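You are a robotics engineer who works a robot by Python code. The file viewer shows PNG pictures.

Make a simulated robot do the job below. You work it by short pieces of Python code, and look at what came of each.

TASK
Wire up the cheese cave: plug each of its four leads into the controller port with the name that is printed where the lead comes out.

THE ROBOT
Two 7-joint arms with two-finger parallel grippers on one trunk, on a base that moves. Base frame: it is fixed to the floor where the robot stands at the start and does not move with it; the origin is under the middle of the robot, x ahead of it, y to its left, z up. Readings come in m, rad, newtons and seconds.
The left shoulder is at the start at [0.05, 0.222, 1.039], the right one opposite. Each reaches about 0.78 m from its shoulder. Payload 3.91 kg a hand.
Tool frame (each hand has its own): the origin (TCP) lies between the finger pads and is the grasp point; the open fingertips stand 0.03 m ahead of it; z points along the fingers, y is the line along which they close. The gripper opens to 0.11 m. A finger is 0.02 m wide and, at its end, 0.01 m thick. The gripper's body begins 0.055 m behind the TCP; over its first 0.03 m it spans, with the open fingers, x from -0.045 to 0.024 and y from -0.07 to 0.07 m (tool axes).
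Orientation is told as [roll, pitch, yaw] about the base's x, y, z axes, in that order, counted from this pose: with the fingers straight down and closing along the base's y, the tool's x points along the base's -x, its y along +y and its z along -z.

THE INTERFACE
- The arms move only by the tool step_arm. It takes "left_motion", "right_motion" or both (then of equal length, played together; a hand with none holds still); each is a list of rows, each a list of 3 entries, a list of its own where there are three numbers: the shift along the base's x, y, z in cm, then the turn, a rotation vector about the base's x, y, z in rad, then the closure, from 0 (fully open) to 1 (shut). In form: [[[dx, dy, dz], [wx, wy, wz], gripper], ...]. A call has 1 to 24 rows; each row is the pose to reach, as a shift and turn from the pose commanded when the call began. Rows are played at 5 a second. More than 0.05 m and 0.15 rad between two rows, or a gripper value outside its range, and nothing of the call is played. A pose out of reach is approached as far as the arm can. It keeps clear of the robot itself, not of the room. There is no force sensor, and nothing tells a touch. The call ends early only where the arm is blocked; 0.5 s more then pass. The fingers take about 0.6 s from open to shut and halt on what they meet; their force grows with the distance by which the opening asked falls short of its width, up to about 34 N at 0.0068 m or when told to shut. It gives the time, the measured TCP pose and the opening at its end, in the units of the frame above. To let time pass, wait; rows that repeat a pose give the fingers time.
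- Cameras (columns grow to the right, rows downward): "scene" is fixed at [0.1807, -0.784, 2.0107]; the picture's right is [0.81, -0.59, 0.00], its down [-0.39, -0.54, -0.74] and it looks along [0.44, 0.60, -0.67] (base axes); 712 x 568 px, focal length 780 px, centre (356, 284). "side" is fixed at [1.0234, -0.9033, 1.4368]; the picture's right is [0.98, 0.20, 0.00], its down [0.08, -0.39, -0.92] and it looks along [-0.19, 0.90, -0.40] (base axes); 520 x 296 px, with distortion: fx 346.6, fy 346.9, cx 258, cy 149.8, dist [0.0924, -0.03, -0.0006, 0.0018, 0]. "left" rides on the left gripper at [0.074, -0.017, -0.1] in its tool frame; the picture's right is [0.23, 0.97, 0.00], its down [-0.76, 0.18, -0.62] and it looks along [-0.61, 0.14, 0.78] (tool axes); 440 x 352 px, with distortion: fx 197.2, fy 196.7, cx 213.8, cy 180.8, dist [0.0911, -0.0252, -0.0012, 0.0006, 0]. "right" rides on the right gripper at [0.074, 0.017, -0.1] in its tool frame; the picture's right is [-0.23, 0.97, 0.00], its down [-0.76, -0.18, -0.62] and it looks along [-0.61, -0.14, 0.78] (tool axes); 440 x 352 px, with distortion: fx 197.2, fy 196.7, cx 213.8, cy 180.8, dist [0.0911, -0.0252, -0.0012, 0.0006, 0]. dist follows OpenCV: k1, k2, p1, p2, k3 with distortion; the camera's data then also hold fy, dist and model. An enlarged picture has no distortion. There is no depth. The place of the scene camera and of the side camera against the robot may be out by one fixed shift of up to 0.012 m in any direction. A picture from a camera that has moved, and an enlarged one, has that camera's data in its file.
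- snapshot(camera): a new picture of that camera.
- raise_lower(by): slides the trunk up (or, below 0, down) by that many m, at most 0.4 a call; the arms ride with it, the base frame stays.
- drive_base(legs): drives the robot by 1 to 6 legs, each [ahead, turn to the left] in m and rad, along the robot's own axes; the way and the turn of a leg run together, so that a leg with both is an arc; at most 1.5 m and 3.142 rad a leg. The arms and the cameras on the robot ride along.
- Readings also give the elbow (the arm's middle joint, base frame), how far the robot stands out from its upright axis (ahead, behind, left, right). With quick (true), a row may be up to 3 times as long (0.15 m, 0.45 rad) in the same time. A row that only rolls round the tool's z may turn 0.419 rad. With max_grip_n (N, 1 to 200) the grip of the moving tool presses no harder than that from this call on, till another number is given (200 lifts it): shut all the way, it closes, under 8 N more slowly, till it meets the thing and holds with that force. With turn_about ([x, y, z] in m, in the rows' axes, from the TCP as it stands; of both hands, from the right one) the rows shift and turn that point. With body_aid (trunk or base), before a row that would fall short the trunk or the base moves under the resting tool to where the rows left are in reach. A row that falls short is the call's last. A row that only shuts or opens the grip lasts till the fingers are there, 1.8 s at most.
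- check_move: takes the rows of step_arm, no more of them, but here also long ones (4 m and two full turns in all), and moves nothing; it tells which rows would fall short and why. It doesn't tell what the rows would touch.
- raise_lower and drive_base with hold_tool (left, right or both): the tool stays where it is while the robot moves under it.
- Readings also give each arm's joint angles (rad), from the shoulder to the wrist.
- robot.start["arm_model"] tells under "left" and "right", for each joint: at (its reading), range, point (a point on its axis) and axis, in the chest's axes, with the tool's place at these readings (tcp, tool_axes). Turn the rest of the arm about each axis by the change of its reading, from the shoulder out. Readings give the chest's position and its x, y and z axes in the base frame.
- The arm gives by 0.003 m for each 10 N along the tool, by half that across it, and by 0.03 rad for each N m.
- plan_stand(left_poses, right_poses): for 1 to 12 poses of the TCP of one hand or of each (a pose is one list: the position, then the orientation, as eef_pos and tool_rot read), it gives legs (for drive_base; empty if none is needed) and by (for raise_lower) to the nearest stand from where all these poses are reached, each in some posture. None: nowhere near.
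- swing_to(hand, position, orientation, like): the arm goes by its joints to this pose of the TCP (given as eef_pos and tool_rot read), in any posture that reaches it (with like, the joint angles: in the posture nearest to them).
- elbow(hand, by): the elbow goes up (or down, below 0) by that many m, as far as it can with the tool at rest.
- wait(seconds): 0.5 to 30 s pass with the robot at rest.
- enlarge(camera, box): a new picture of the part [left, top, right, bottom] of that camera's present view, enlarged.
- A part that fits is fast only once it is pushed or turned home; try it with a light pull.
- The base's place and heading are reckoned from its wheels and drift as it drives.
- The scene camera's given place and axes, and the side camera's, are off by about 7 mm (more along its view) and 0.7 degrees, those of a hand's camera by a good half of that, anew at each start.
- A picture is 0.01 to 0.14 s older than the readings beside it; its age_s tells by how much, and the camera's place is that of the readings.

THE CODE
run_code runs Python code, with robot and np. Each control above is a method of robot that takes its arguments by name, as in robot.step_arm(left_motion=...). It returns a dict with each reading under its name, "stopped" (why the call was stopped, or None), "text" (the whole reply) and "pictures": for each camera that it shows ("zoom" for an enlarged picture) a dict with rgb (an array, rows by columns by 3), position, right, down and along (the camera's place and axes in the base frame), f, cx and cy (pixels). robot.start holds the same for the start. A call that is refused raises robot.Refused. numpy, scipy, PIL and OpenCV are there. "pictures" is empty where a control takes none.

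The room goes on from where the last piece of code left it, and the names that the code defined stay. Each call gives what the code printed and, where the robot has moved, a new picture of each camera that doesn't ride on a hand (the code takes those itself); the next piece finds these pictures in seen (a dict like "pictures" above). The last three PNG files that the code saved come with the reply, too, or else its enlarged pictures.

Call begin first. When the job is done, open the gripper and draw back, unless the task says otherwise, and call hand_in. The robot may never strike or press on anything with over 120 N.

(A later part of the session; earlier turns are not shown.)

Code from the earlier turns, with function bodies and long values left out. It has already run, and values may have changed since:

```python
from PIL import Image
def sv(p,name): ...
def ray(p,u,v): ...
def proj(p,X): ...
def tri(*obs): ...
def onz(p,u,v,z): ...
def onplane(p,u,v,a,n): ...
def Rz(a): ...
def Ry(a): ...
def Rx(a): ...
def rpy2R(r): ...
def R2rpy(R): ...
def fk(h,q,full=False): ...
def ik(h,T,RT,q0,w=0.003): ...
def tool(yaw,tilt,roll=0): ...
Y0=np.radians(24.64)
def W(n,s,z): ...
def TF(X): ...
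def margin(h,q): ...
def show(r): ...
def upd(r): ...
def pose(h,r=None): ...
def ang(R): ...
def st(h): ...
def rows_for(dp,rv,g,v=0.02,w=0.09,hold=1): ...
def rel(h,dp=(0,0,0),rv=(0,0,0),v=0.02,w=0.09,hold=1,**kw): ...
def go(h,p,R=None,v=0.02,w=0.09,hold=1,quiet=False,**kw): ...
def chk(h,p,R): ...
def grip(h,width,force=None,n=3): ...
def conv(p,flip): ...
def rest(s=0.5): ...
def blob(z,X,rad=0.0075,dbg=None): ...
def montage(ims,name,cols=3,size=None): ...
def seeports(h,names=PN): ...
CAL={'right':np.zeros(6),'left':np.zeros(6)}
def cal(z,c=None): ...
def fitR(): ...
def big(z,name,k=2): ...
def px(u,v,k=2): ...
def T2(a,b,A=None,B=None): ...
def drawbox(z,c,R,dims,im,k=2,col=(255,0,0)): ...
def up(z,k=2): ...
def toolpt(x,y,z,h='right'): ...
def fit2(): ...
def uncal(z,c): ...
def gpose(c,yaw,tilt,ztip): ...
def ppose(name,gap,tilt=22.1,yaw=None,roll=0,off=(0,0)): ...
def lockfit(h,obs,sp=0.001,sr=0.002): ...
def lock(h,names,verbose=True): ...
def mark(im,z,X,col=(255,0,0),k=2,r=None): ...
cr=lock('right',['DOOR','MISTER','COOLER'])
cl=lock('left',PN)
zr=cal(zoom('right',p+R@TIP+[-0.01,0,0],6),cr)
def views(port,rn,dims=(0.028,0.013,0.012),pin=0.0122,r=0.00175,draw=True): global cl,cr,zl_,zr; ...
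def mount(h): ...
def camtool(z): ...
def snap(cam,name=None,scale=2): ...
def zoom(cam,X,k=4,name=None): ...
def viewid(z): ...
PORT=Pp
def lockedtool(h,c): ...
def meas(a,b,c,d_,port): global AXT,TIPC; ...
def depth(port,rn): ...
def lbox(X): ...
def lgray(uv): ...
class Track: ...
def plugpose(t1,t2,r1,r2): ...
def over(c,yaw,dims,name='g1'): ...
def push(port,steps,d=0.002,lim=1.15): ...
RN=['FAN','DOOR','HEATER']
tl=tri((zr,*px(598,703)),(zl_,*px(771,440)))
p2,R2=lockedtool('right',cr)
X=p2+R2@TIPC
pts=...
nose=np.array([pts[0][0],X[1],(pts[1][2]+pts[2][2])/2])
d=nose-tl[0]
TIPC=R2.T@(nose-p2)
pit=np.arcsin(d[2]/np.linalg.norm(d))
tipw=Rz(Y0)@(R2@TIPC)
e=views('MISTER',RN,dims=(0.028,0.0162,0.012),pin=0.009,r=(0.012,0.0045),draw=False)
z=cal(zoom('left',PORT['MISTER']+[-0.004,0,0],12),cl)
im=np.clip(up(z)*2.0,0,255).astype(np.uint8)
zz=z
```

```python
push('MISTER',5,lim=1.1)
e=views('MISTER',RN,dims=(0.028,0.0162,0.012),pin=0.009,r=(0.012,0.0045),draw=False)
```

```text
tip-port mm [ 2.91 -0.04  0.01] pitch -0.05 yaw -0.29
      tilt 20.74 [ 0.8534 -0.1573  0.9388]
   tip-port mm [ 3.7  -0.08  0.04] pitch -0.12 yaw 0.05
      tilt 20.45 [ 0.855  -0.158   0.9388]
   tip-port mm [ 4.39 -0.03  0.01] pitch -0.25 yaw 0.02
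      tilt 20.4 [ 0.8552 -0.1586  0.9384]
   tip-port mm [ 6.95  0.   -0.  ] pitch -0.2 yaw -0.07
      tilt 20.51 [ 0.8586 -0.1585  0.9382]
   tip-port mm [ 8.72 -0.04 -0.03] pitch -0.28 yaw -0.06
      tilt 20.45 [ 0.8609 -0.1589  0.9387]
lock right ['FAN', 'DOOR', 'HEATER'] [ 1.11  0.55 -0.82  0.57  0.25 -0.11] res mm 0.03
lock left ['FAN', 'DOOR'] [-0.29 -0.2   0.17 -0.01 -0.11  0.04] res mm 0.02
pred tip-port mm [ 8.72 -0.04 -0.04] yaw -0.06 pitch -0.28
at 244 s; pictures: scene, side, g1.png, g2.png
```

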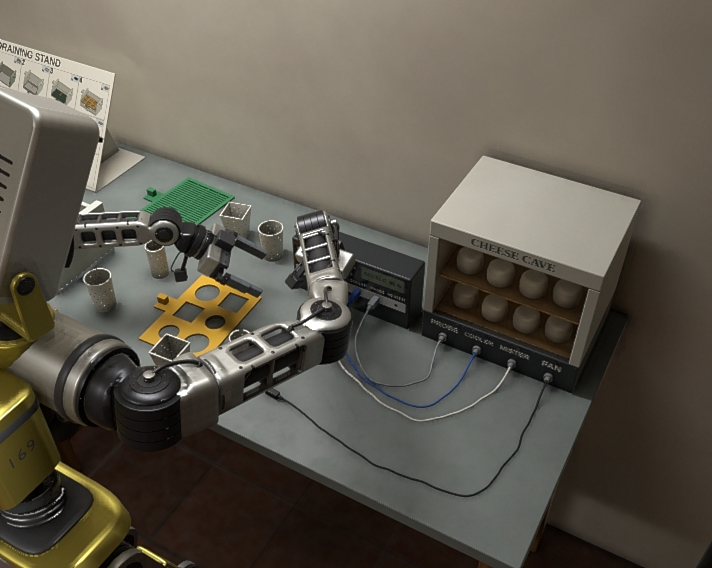

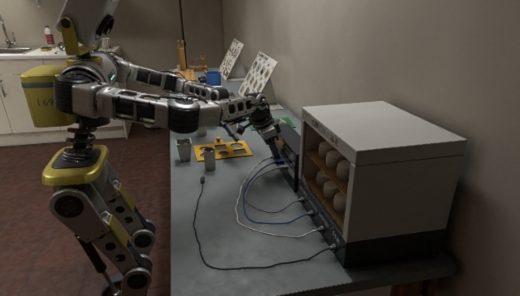

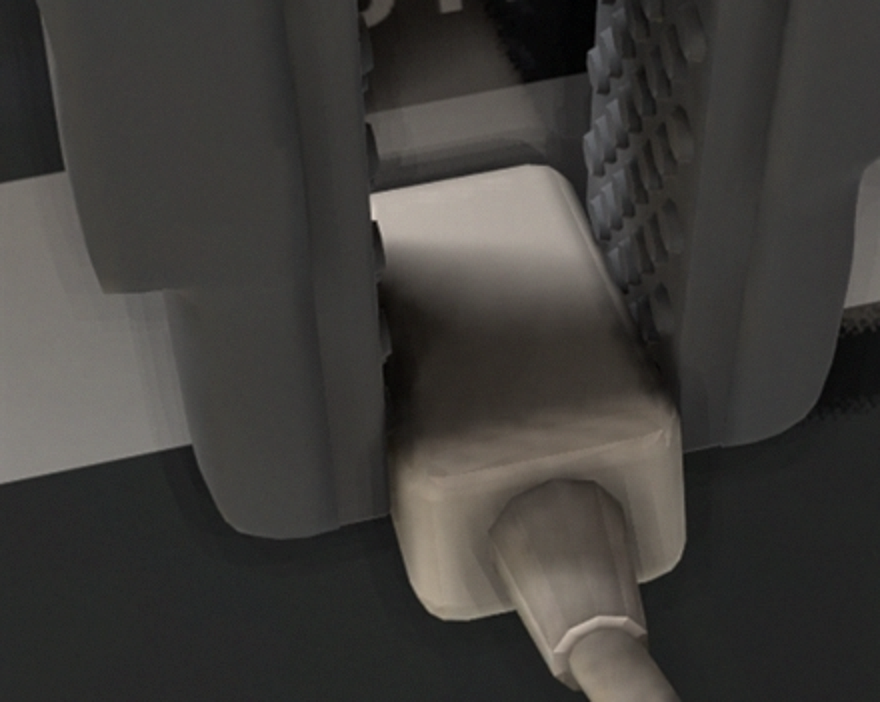

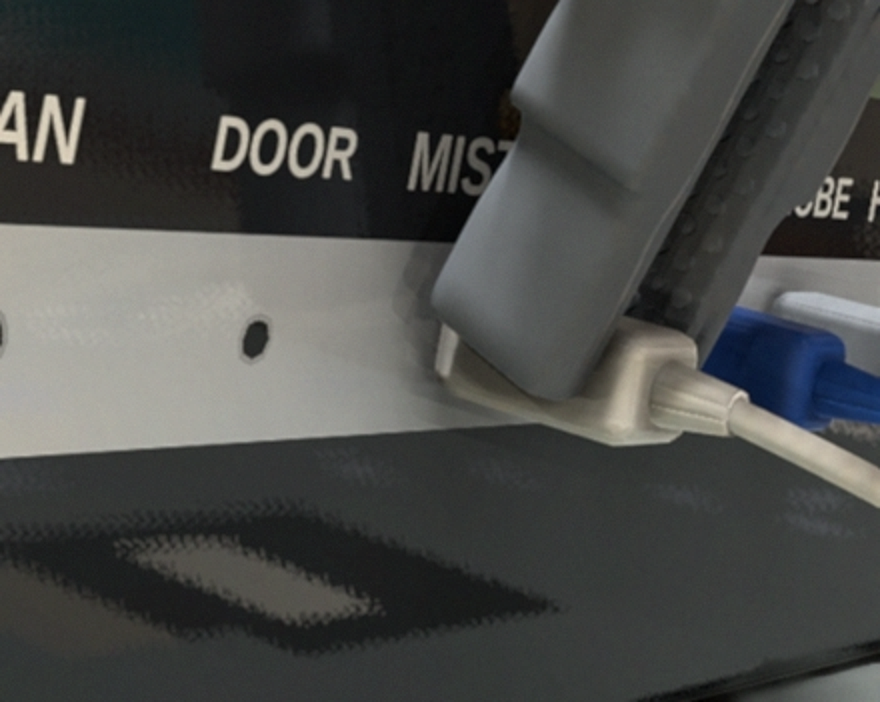

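```python
tr=Track('MISTER','DOOR',back=0.037)
for d in (0.0013,0.0013,0.001,-0.0065,-0.002,0.0075,-0.005):
    rel('right',[d,0,0],v=0.002,hold=2); rest(); print(d,end=''); tr(); depth('MISTER',RN)
e=views('MISTER',RN,dims=(0.028,0.0162,0.012),pin=0.009,r=(0.012,0.0045),draw=False)
```

```text
0.0013   plug advance mm 0.12 [array([-5,  0]), array([-4,  3])] tilt [-0.1  20.17 -0.11]
   tip-port mm [ 8.73 -0.03 -0.04] pitch -0.46 yaw -0.04
0.0013   plug advance mm 0.1 [array([-7,  0]), array([-7,  5])] tilt [-0.1  20.05 -0.11]
   tip-port mm [ 8.83  0.02 -0.12] pitch -0.61 yaw -0.15
0.001   plug advance mm 0.1 [array([-7,  1]), array([-7,  6])] tilt [-0.1  19.94 -0.11]
   tip-port mm [ 8.84  0.03 -0.13] pitch -0.68 yaw -0.08
-0.0065   plug advance mm -0.12 [array([11, -1]), array([11, -7])] tilt [ 0.04 20.91  0.11]
   tip-port mm [ 8.84  0.05 -0.05] pitch 0.18 yaw -0.05
-0.002   plug advance mm -0.25 [array([17, -1]), array([ 17, -14])] tilt [ 0.1  21.31  0.11]
   tip-port mm [ 8.73 -0.02  0.03] pitch 0.7 yaw -0.07
0.0075   plug advance mm 0.14 [array([-5, -1]), array([-4,  3])] tilt [-0.06 20.17 -0.16]
   tip-port mm [ 8.72 -0.04 -0.04] pitch -0.65 yaw -0.02
-0.005   plug advance mm -0.12 [array([ 8, -3]), array([ 7, -6])] tilt [-0.   20.63  0.  ]
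   tip-port mm [ 8.77 -0.   -0.02] pitch 0.0 yaw -0.03
lock right ['FAN', 'DOOR', 'HEATER'] [ 0.73 -0.58 -1.68  1.95 -0.1  -0.74] res mm 0.02
lock left ['FAN', 'DOOR'] [-0.41 -1.12  0.24  0.84 -0.7   0.12] res mm 0.03
pred tip-port mm [ 8.77  0.   -0.02] yaw -0.03 pitch 0.0
at 254 s; pictures: scene, side, g1.png, g2.png
```

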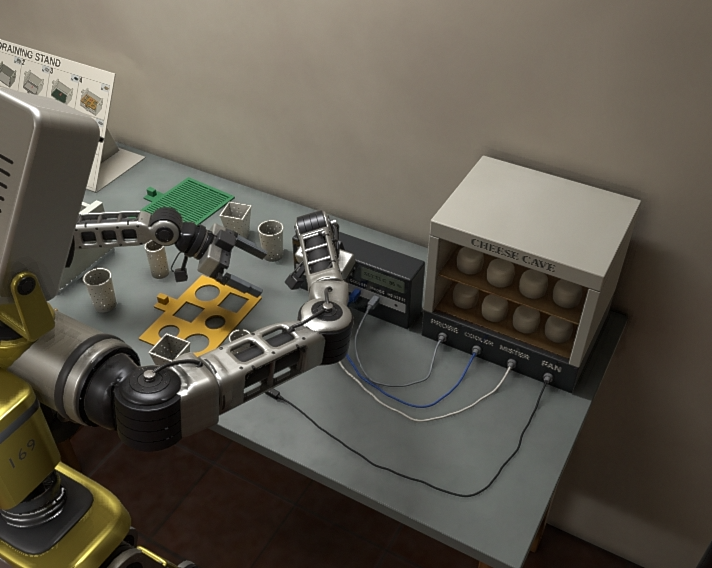

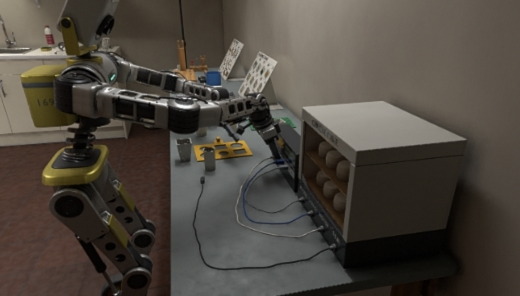

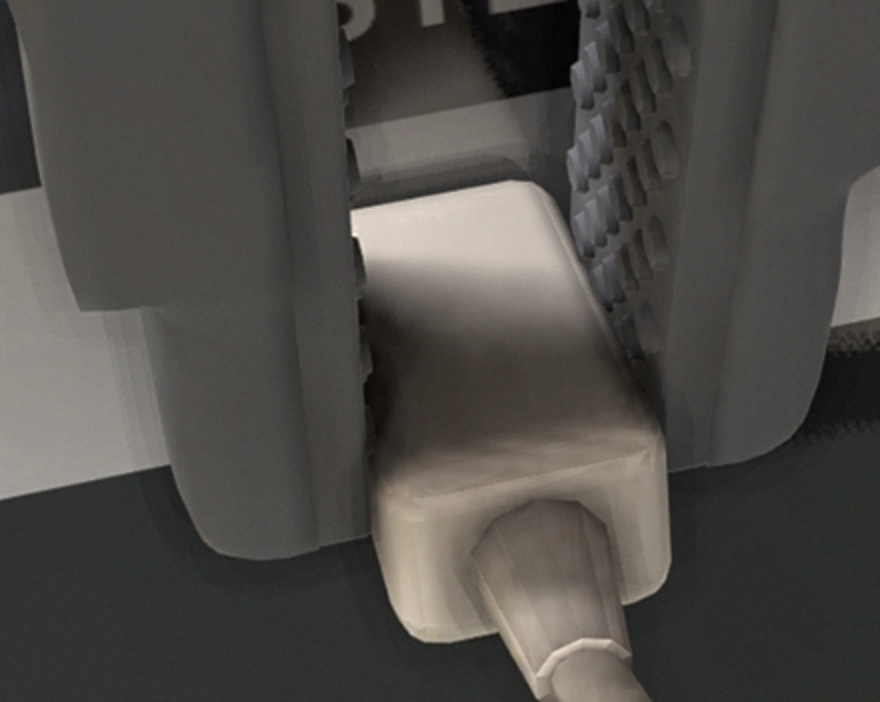

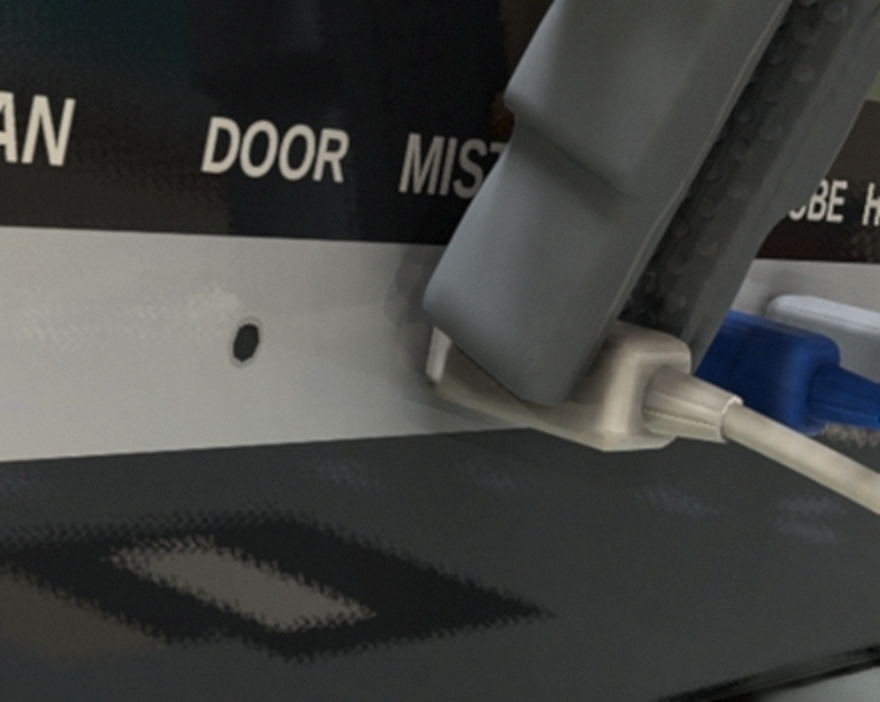

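```python
grip('right',0.028,n=4); rest()
p,R=pose('right'); rel('right',-R[:,2]*0.03+[0,0,0.02],v=0.01); rest(); st('right')
z=zoom('left',PORT['MISTER']+[-0.02,-0.02,0],5); im=np.clip(up(z)*1.6,0,255).astype(np.uint8); Image.fromarray(im).save('a.png')
go('left',[0.73,0.14,1.05],tool(-55,50))
go('right',[0.72,-0.18,1.01],tool(30,18)); grip('right',0.032)
Kc=np.array([0.603,-0.171,0.860])
go('right',[0.62,-0.19,0.985],tool(45,15)); rest()
g1=cal(zoom('right',Kc,3)); big(g1,'g1')
go('right',[0.602,-0.19,0.94],tool(85,22)); rest()
g2=cal(zoom('right',Kc,3)); big(g2,'g2')
```

```text
right width 0.0276 None
right t 257.3 stop None [ 0.8507 -0.1586  0.9873] [-0.04 21.03  0.21] w 0.0276 q [1.454, 0.45, -1.442, 1.197, 1.197, -1.33, 0.759] cz 1.1862
left t 259.8 stop None [0.727  0.141  1.0518] [-55.55  50.13   0.07] w 0.1101 q [1.234, 1.038, -1.204, 1.941, 1.539, -0.831, -0.133] cz 1.1889
right t 261.5 stop None [ 0.7189 -0.1784  1.0114] [30.01 17.93 -0.38] w 0.0276 q [1.447, 0.843, -1.401, 1.834, 1.368, -1.388, 0.456] cz 1.1891
right width 0.0318 None
right t 264.2 stop None [ 0.6193 -0.1913  0.9839] [45.19 15.13  0.17] w 0.0318 q [1.36, 1.063, -1.422, 2.185, 1.382, -1.347, 0.33] cz 1.1932
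right t 266.7 stop None [ 0.6028 -0.1899  0.9387] [85.3  21.66  0.11] w 0.0318 q [1.216, 1.122, -1.435, 2.087, 1.553, -1.164, -0.579] cz 1.1932
at 267 s; pictures: scene, side, a.png, g1.png, g2.png
```

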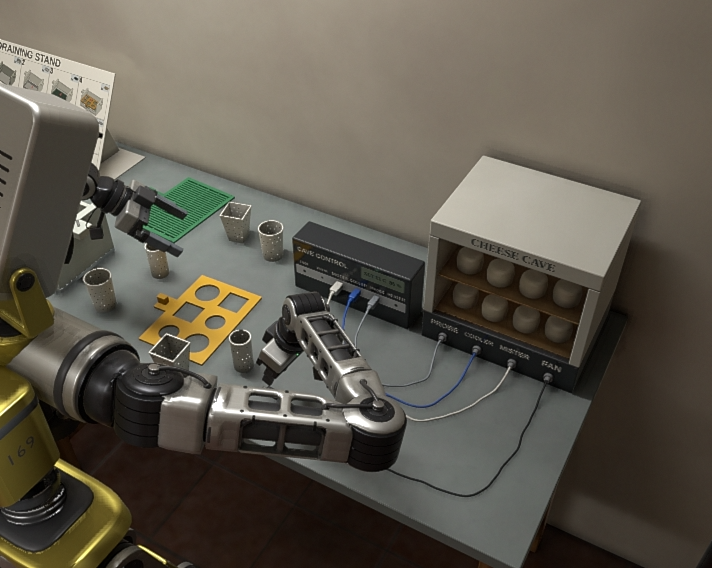

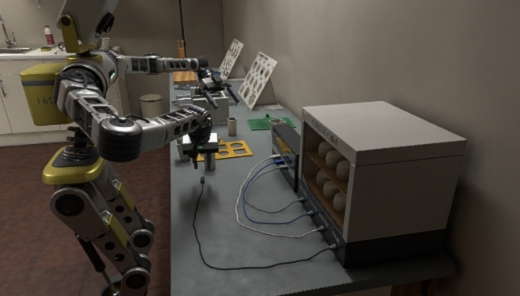

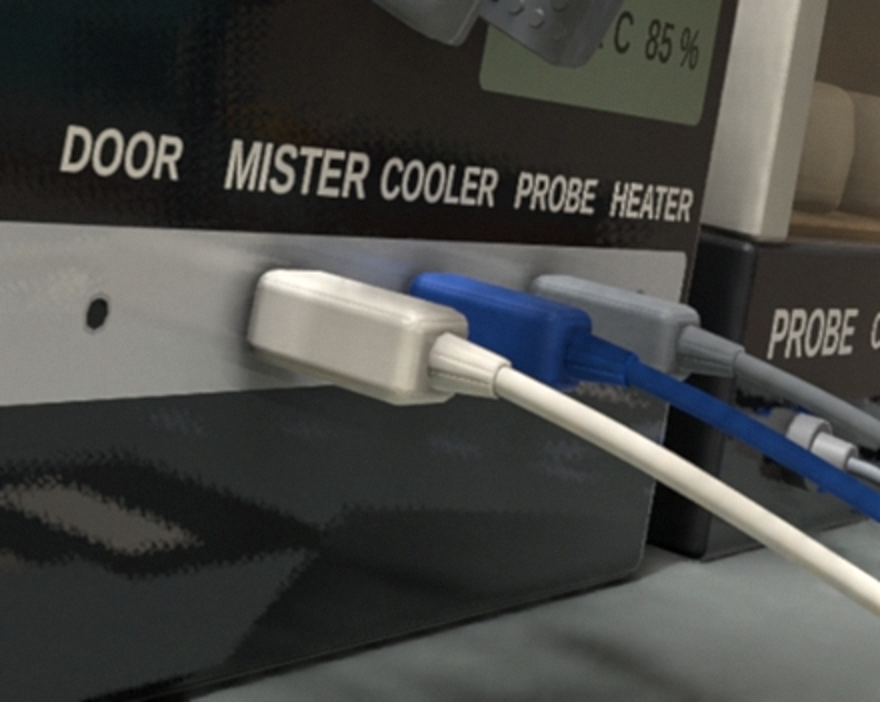

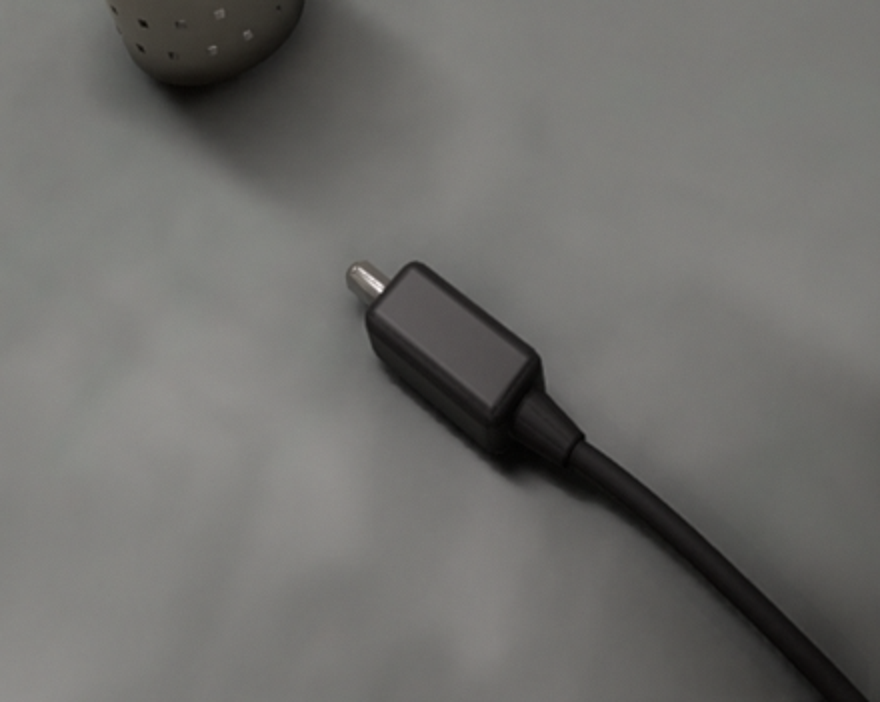

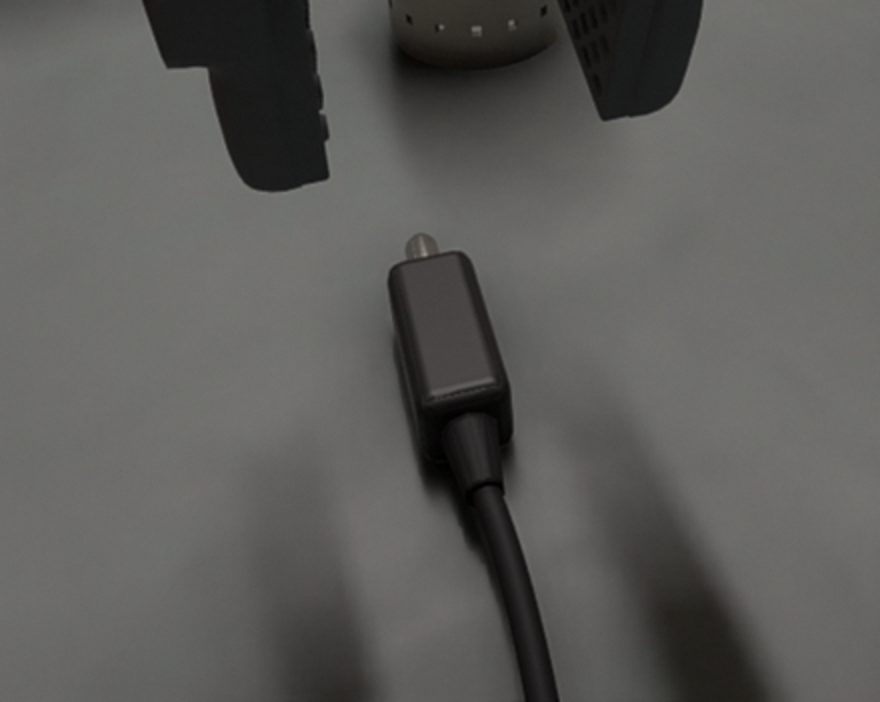

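```python
cK,yK,ax,LK=plugpose((362,277),(422,249),(574,451),(485,494)); print(cK,LK); cK[2]=0.8592
p,R=gpose(cK,yK,22,0.872); go('right',p,R,v=0.012); rest(); go('right',p,R); rest()
z=over(cK,yK,[0.028,0.013,0.012]); zs=zoom('side',cK+[0,0,0.03],5,'z')
```

```text
(array([ 0.6044, -0.1511,  0.8602]), [0.0001, 0.0001]) (array([ 0.5997, -0.1964,  0.8597]), [0.0001, 0.0001]) len 0.04560603383727538 yaw 84.11187226049219
[ 0.6023 -0.1716  0.8599] 0.020606033837275377
right t 268.6 stop None [ 0.6011 -0.1841  0.8987] [84.12 22.12  0.32] w 0.0318 q [1.133, 1.089, -1.473, 2.054, 1.463, -1.077, -0.559] cz 1.1932
right t 269.8 stop None [ 0.6009 -0.1816  0.9007] [84.11 21.94 -0.43] w 0.0318 q [1.133, 1.086, -1.475, 2.065, 1.442, -1.073, -0.545] cz 1.1932
plug centre from fingertip centre (along,left,up) mm [ -1.3   0.7 -14.5]
at 270 s; pictures: scene, side, g1.png, z.png
```

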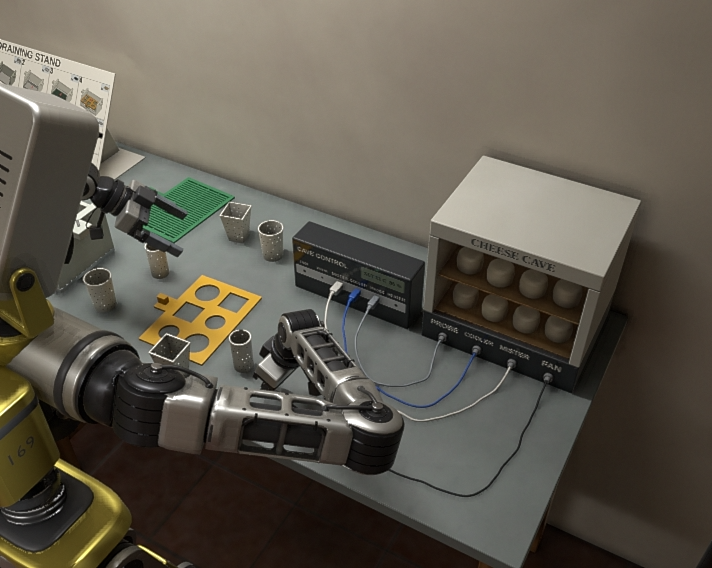

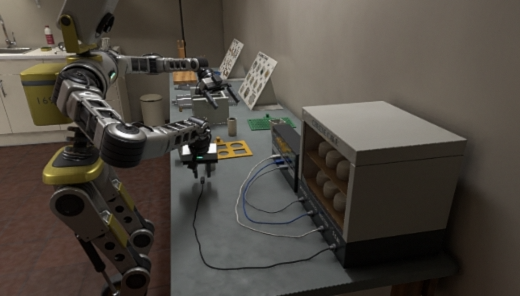

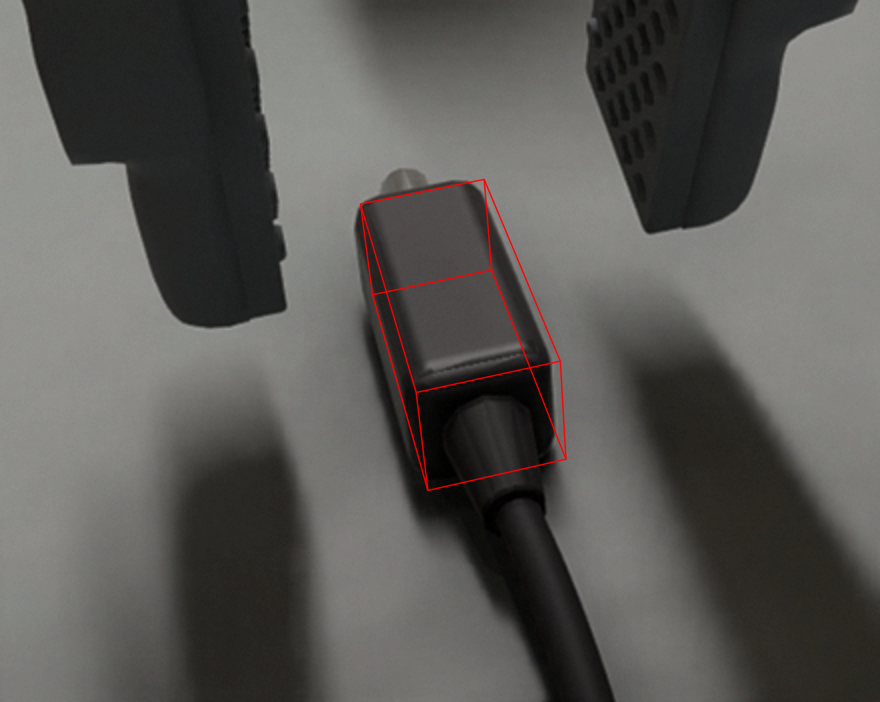

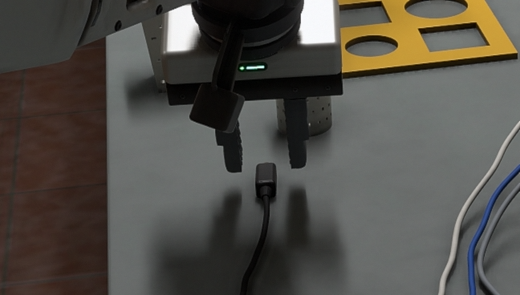

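```python
Rq=Rz(np.radians(yK)); cK[2]=0.8598
rel('right',Rq@[-0.0012,0.001,-0.009],[0,0,0],v=0.004,hold=2); rel('right',[0,0,-0.005],v=0.002,hold=2); rest(); st('right'); print(toolpt(0,0,0.029))
z=over(cK,yK,[0.028,0.013,0.012])
```

```text
right t 273.0 stop None [ 0.5999 -0.1826  0.8852] [84.11 21.89 -0.43] w 0.0318 q [1.148, 1.084, -1.532, 2.053, 1.429, -1.03, -0.548] cz 1.1898
[ 0.6012 -0.1719  0.8583]
plug centre from fingertip centre (along,left,up) mm [ 0.7 -1.6  1.7]
at 273 s; pictures: scene, side, g1.png
```

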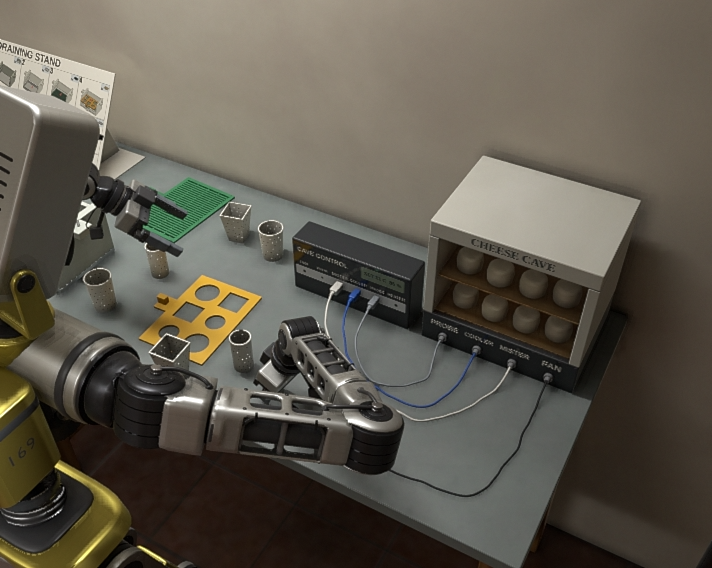

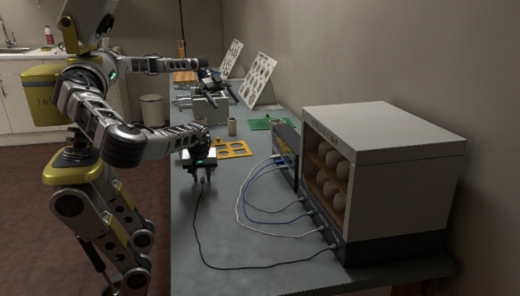

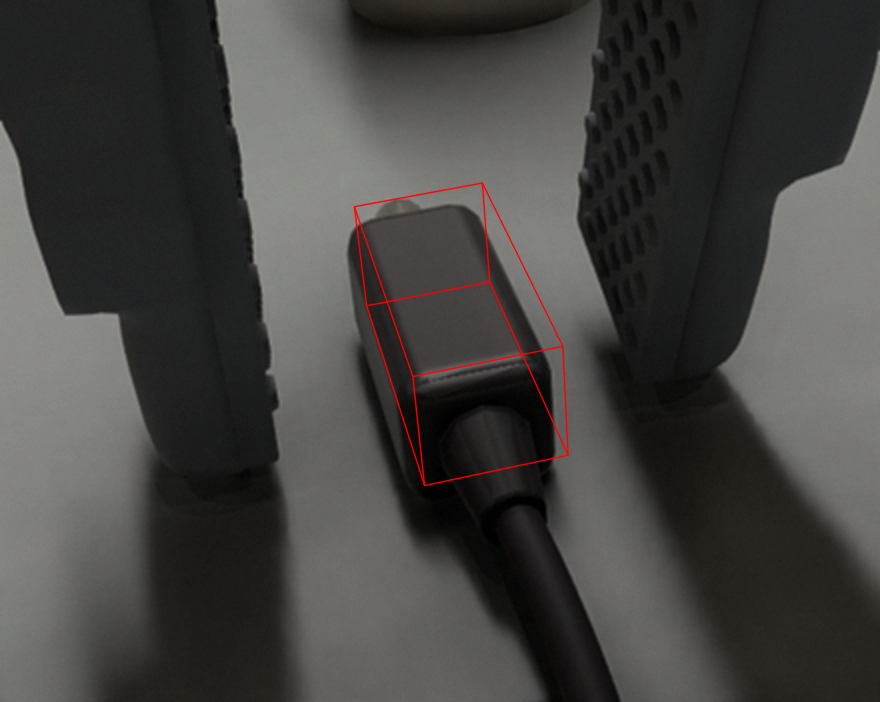

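```python
grip('right',0.02); grip('right',0.0,force=200,n=4); rest(); st('right')
Rl=tool(0,21.9); TIPC=np.array([0,0.0003,0.029])+Rl.T@[0.021,0,0.0003]; AXT=Rl.T@[1,0,0]; TIP=TIPC+AXT*0.0027
rel('right',[0,0,0.015],v=0.005); rel('right',[0.02,-0.005,0.045],v=0.012)
go('right',[0.73,-0.16,0.955],tool(62,22),v=0.012,w=0.06)
go('right',[0.79,-0.10,0.95],tool(35,22),v=0.012,w=0.06)
p,R=ppose('FAN',0.02,yaw=0.1,tilt=21.9); print(chk('right',p+[0.04,0,0],R)); go('right',p,R,v=0.012,w=0.06); rest(); a=snap('right','a')
print(chk('left',[0.785,0.085,0.99],tool(-58,50)))
```

```text
right width 0.0196 None
right width 0.0128 None
right t 275.7 stop None [ 0.5999 -0.1826  0.8853] [84.11 21.89 -0.43] w 0.0128 q [1.148, 1.084, -1.532, 2.053, 1.429, -1.03, -0.548] cz 1.1898
right t 280.6 stop None [ 0.7303 -0.159   0.9559] [61.91 22.12  0.21] w 0.0128 q [1.318, 0.806, -1.419, 1.677, 1.489, -1.182, -0.246] cz 1.1915
right t 282.7 stop None [ 0.7901 -0.1001  0.9488] [34.76 22.   -0.32] w 0.0128 q [1.351, 0.524, -1.466, 1.456, 1.253, -1.182, 0.335] cz 1.194
every row is in reach
right t 285.2 stop None [ 0.8296 -0.0715  0.9404] [ 0.53 21.72  0.48] w 0.0128 q [1.374, 0.276, -1.497, 1.19, 1.087, -1.283, 0.951] cz 1.1912
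every row is in reach
at 286 s; pictures: scene, side, a.png
```

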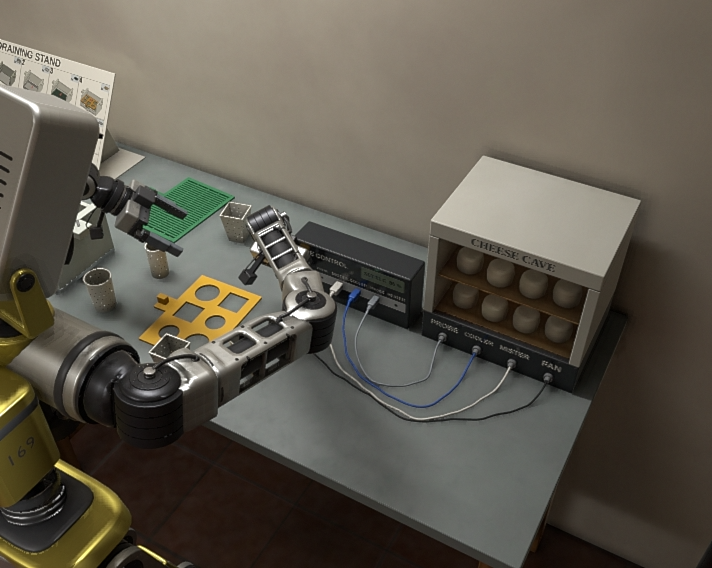

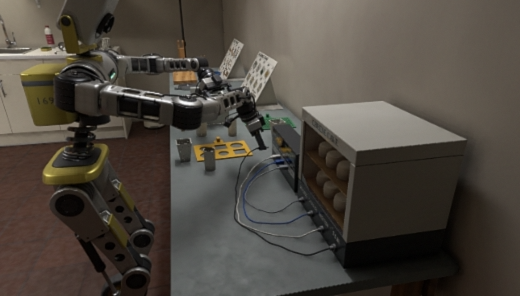

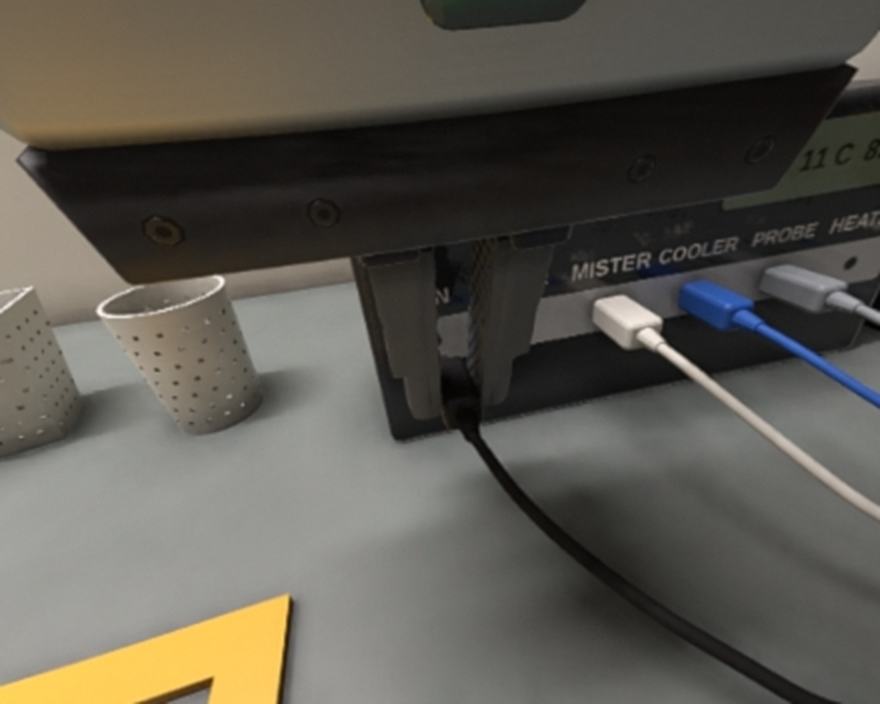

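```python
go('left',[0.785,0.085,0.99],tool(-58,50),v=0.012); rest(); a=snap('left','a')
PN=['FAN','DOOR']; RN=['HEATER']
e=views('FAN',RN,pin=0.007,r=0.00275)
```

```text
left t 288.1 stop None [0.7858 0.0822 0.9888] [-57.73  49.96  -0.22] w 0.1101 q [1.168, 0.742, -1.262, 1.616, 1.48, -0.757, -0.26] cz 1.1912
lock right [] [0. 0. 0. 0. 0. 0.] res mm None
lock left ['FAN', 'DOOR'] [ 0.09 -0.88  0.41  0.49  0.41  0.1 ] res mm 0.05
pred tip-port mm [-22.22   0.03   1.96] yaw 0.45 pitch -0.11
at 289 s; pictures: scene, side, a.png, g1.png, g2.png
```

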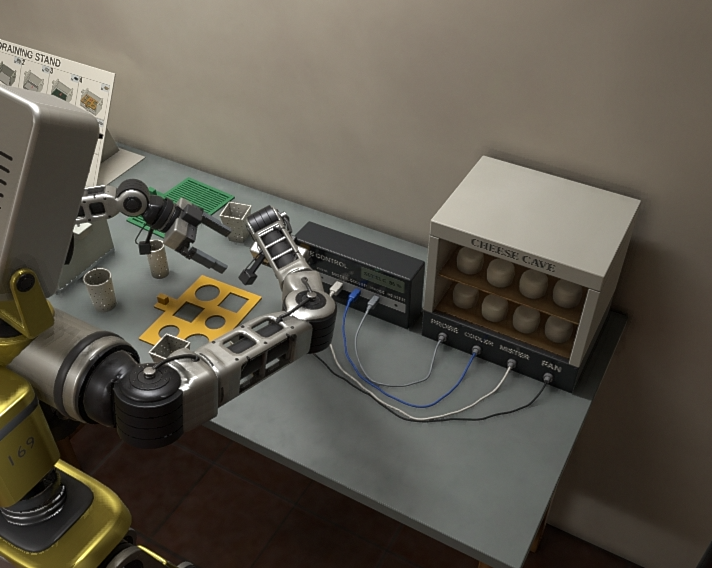

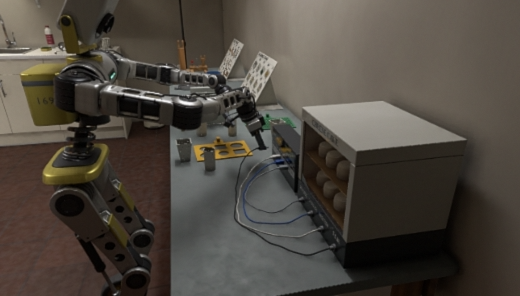

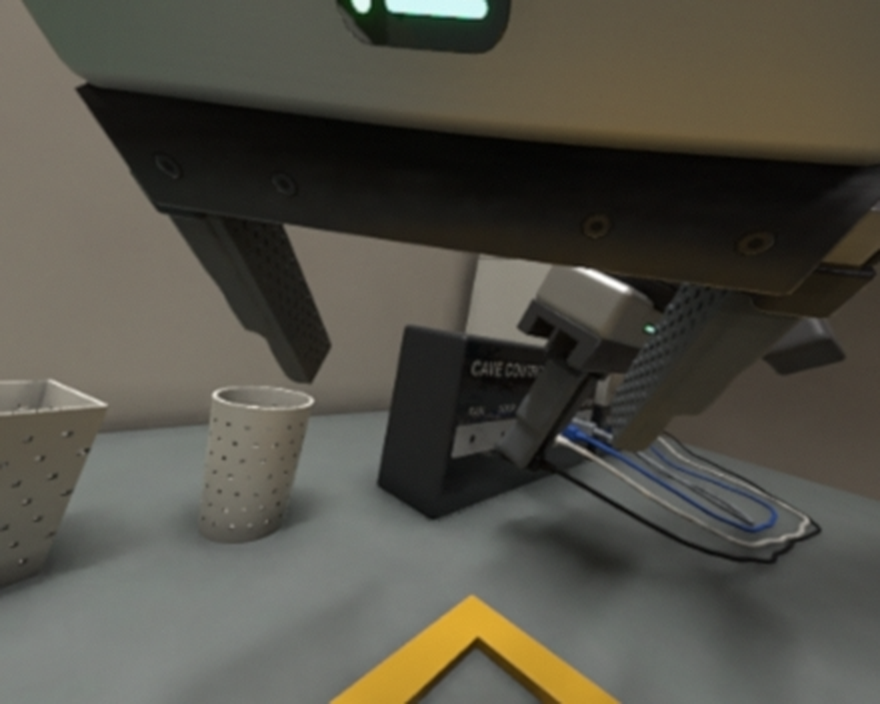

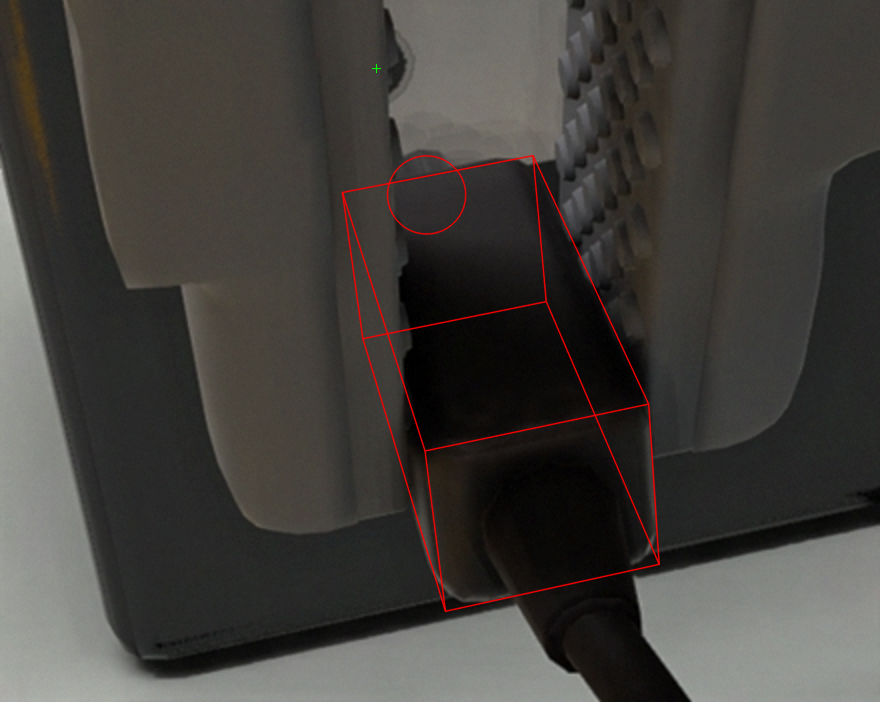

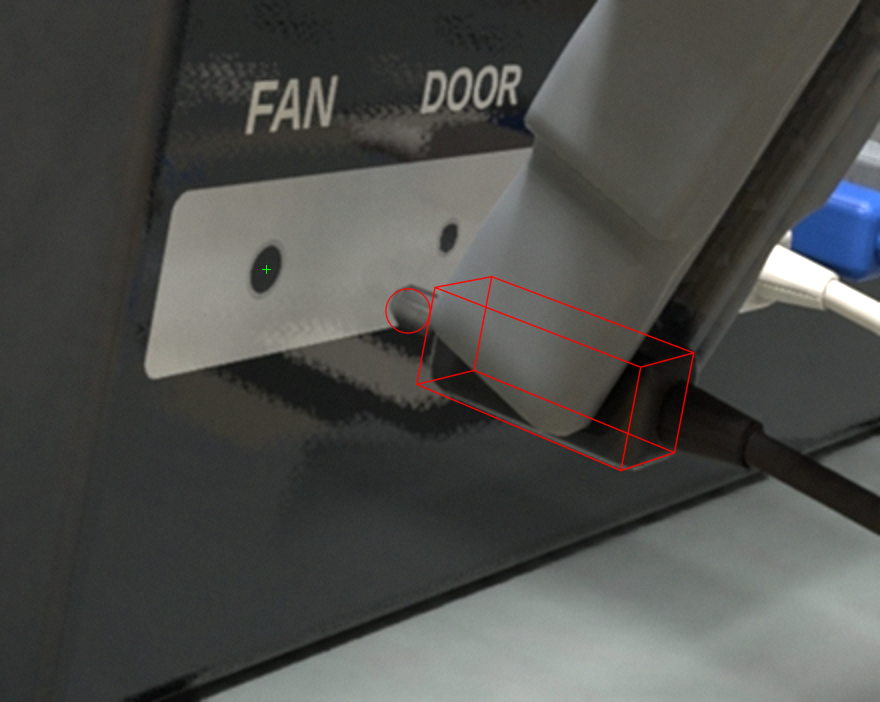

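```python
def manlock(uv):
    global cr,zr
    raw=uncal(zr,cr); x,res=lockfit('right',[('FAN',raw,np.array(px(*uv)),0)]); cr=CAL['right']+x; zr=cal(raw,cr); print(x*1000)
manlock((364,64))
meas((424,190),(408,307),(592,636),(753,446),'FAN')
p2,R2=lockedtool('right',cr); e=p2+R2@TIPC-PORT['FAN']
rel('right',[-0.006-e[0],-e[1],-e[2]],v=0.005,hold=2); rest(); st('right')
e=views('FAN',RN,pin=0.007,r=0.00275,draw=False)
```

```text
[ 0.3955 -0.7664  0.2204  0.4009  0.3251  0.3592]
tip-port mm [-21.92  -0.76   1.9 ] miss [0.0003, 0.0003] [0.0001, 0.0001] len 0.047 yaw 0.32 pitch -0.27 TIPC [-0.0203  0.0004  0.0365] AXT [-0.9269 -0.0019  0.3753]
right t 290.5 stop None [ 0.8452 -0.0709  0.9397] [ 0.43 21.77  0.37] w 0.0128 q [1.374, 0.23, -1.487, 1.08, 1.096, -1.26, 0.887] cz 1.1912
lock right [] [0. 0. 0. 0. 0. 0.] res mm None
lock left ['FAN'] [-0.33 -0.18 -0.14  0.2  -0.45  0.11] res mm 0.0
pred tip-port mm [-5.9   0.45 -0.11] yaw 0.37 pitch -0.39
at 291 s; pictures: scene, side, g1.png, g2.png
```

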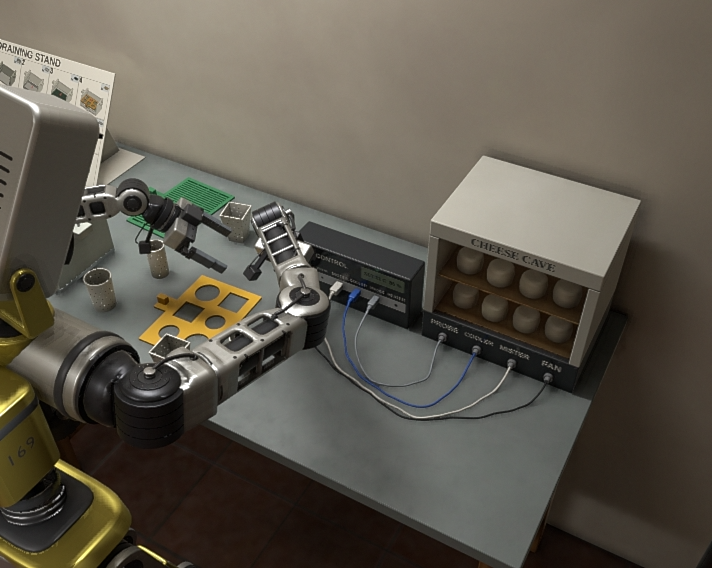

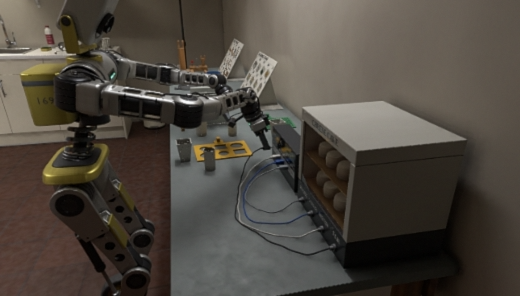

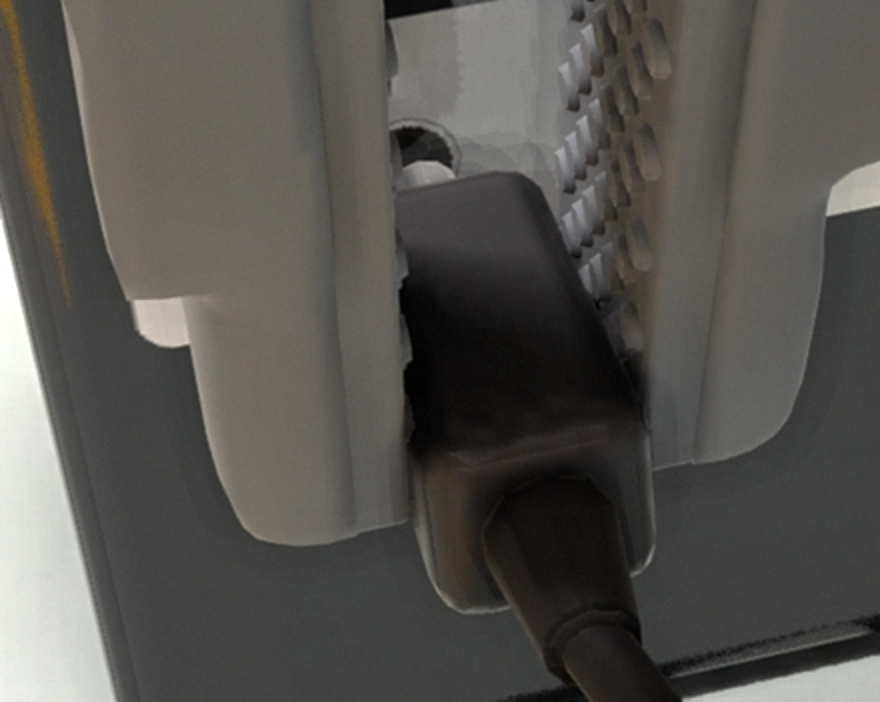

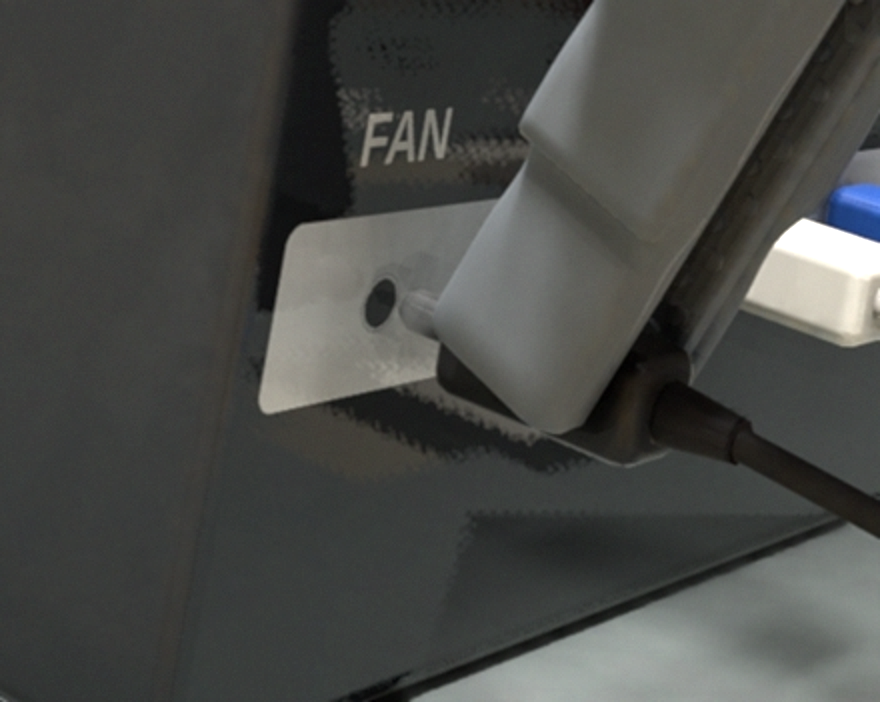

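```python
manlock((411,163))
meas((428,199),(420,312),(594,646),(740,441),'FAN')
p2,R2=lockedtool('right',cr); e=p2+R2@TIPC-PORT['FAN']
T0=ang(pose('right')[1])[1]
rel('right',[0.003,-0.7*e[1],-0.7*e[2]],v=0.001,hold=2); rel('right',[0.004,0,0],v=0.001,hold=2); rest(); st('right')
PN=['DOOR']
e=views('FAN',RN,pin=0.007,r=0.00275,draw=False)
```

```text
[-0.449  -0.2874 -0.3659  0.1827 -0.3873  0.0807]
tip-port mm [-6.26 -0.12  0.78] miss [0.0, 0.0] [0.0001, 0.0001] len 0.0465 yaw 0.17 pitch -0.29 TIPC [-0.0198  0.0001  0.0359] AXT [-0.9274 -0.0053  0.3739]
right t 293.6 stop None [ 0.8507 -0.0709  0.9378] [ 0.46 21.66  0.16] w 0.0128 q [1.374, 0.208, -1.484, 1.035, 1.101, -1.255, 0.864] cz 1.1912
lock right [] [0. 0. 0. 0. 0. 0.] res mm None
lock left [] [0. 0. 0. 0. 0. 0.] res mm None
pred tip-port mm [-0.37  0.26  0.18] yaw 0.03 pitch -0.39
at 294 s; pictures: scene, side, g1.png, g2.png
```

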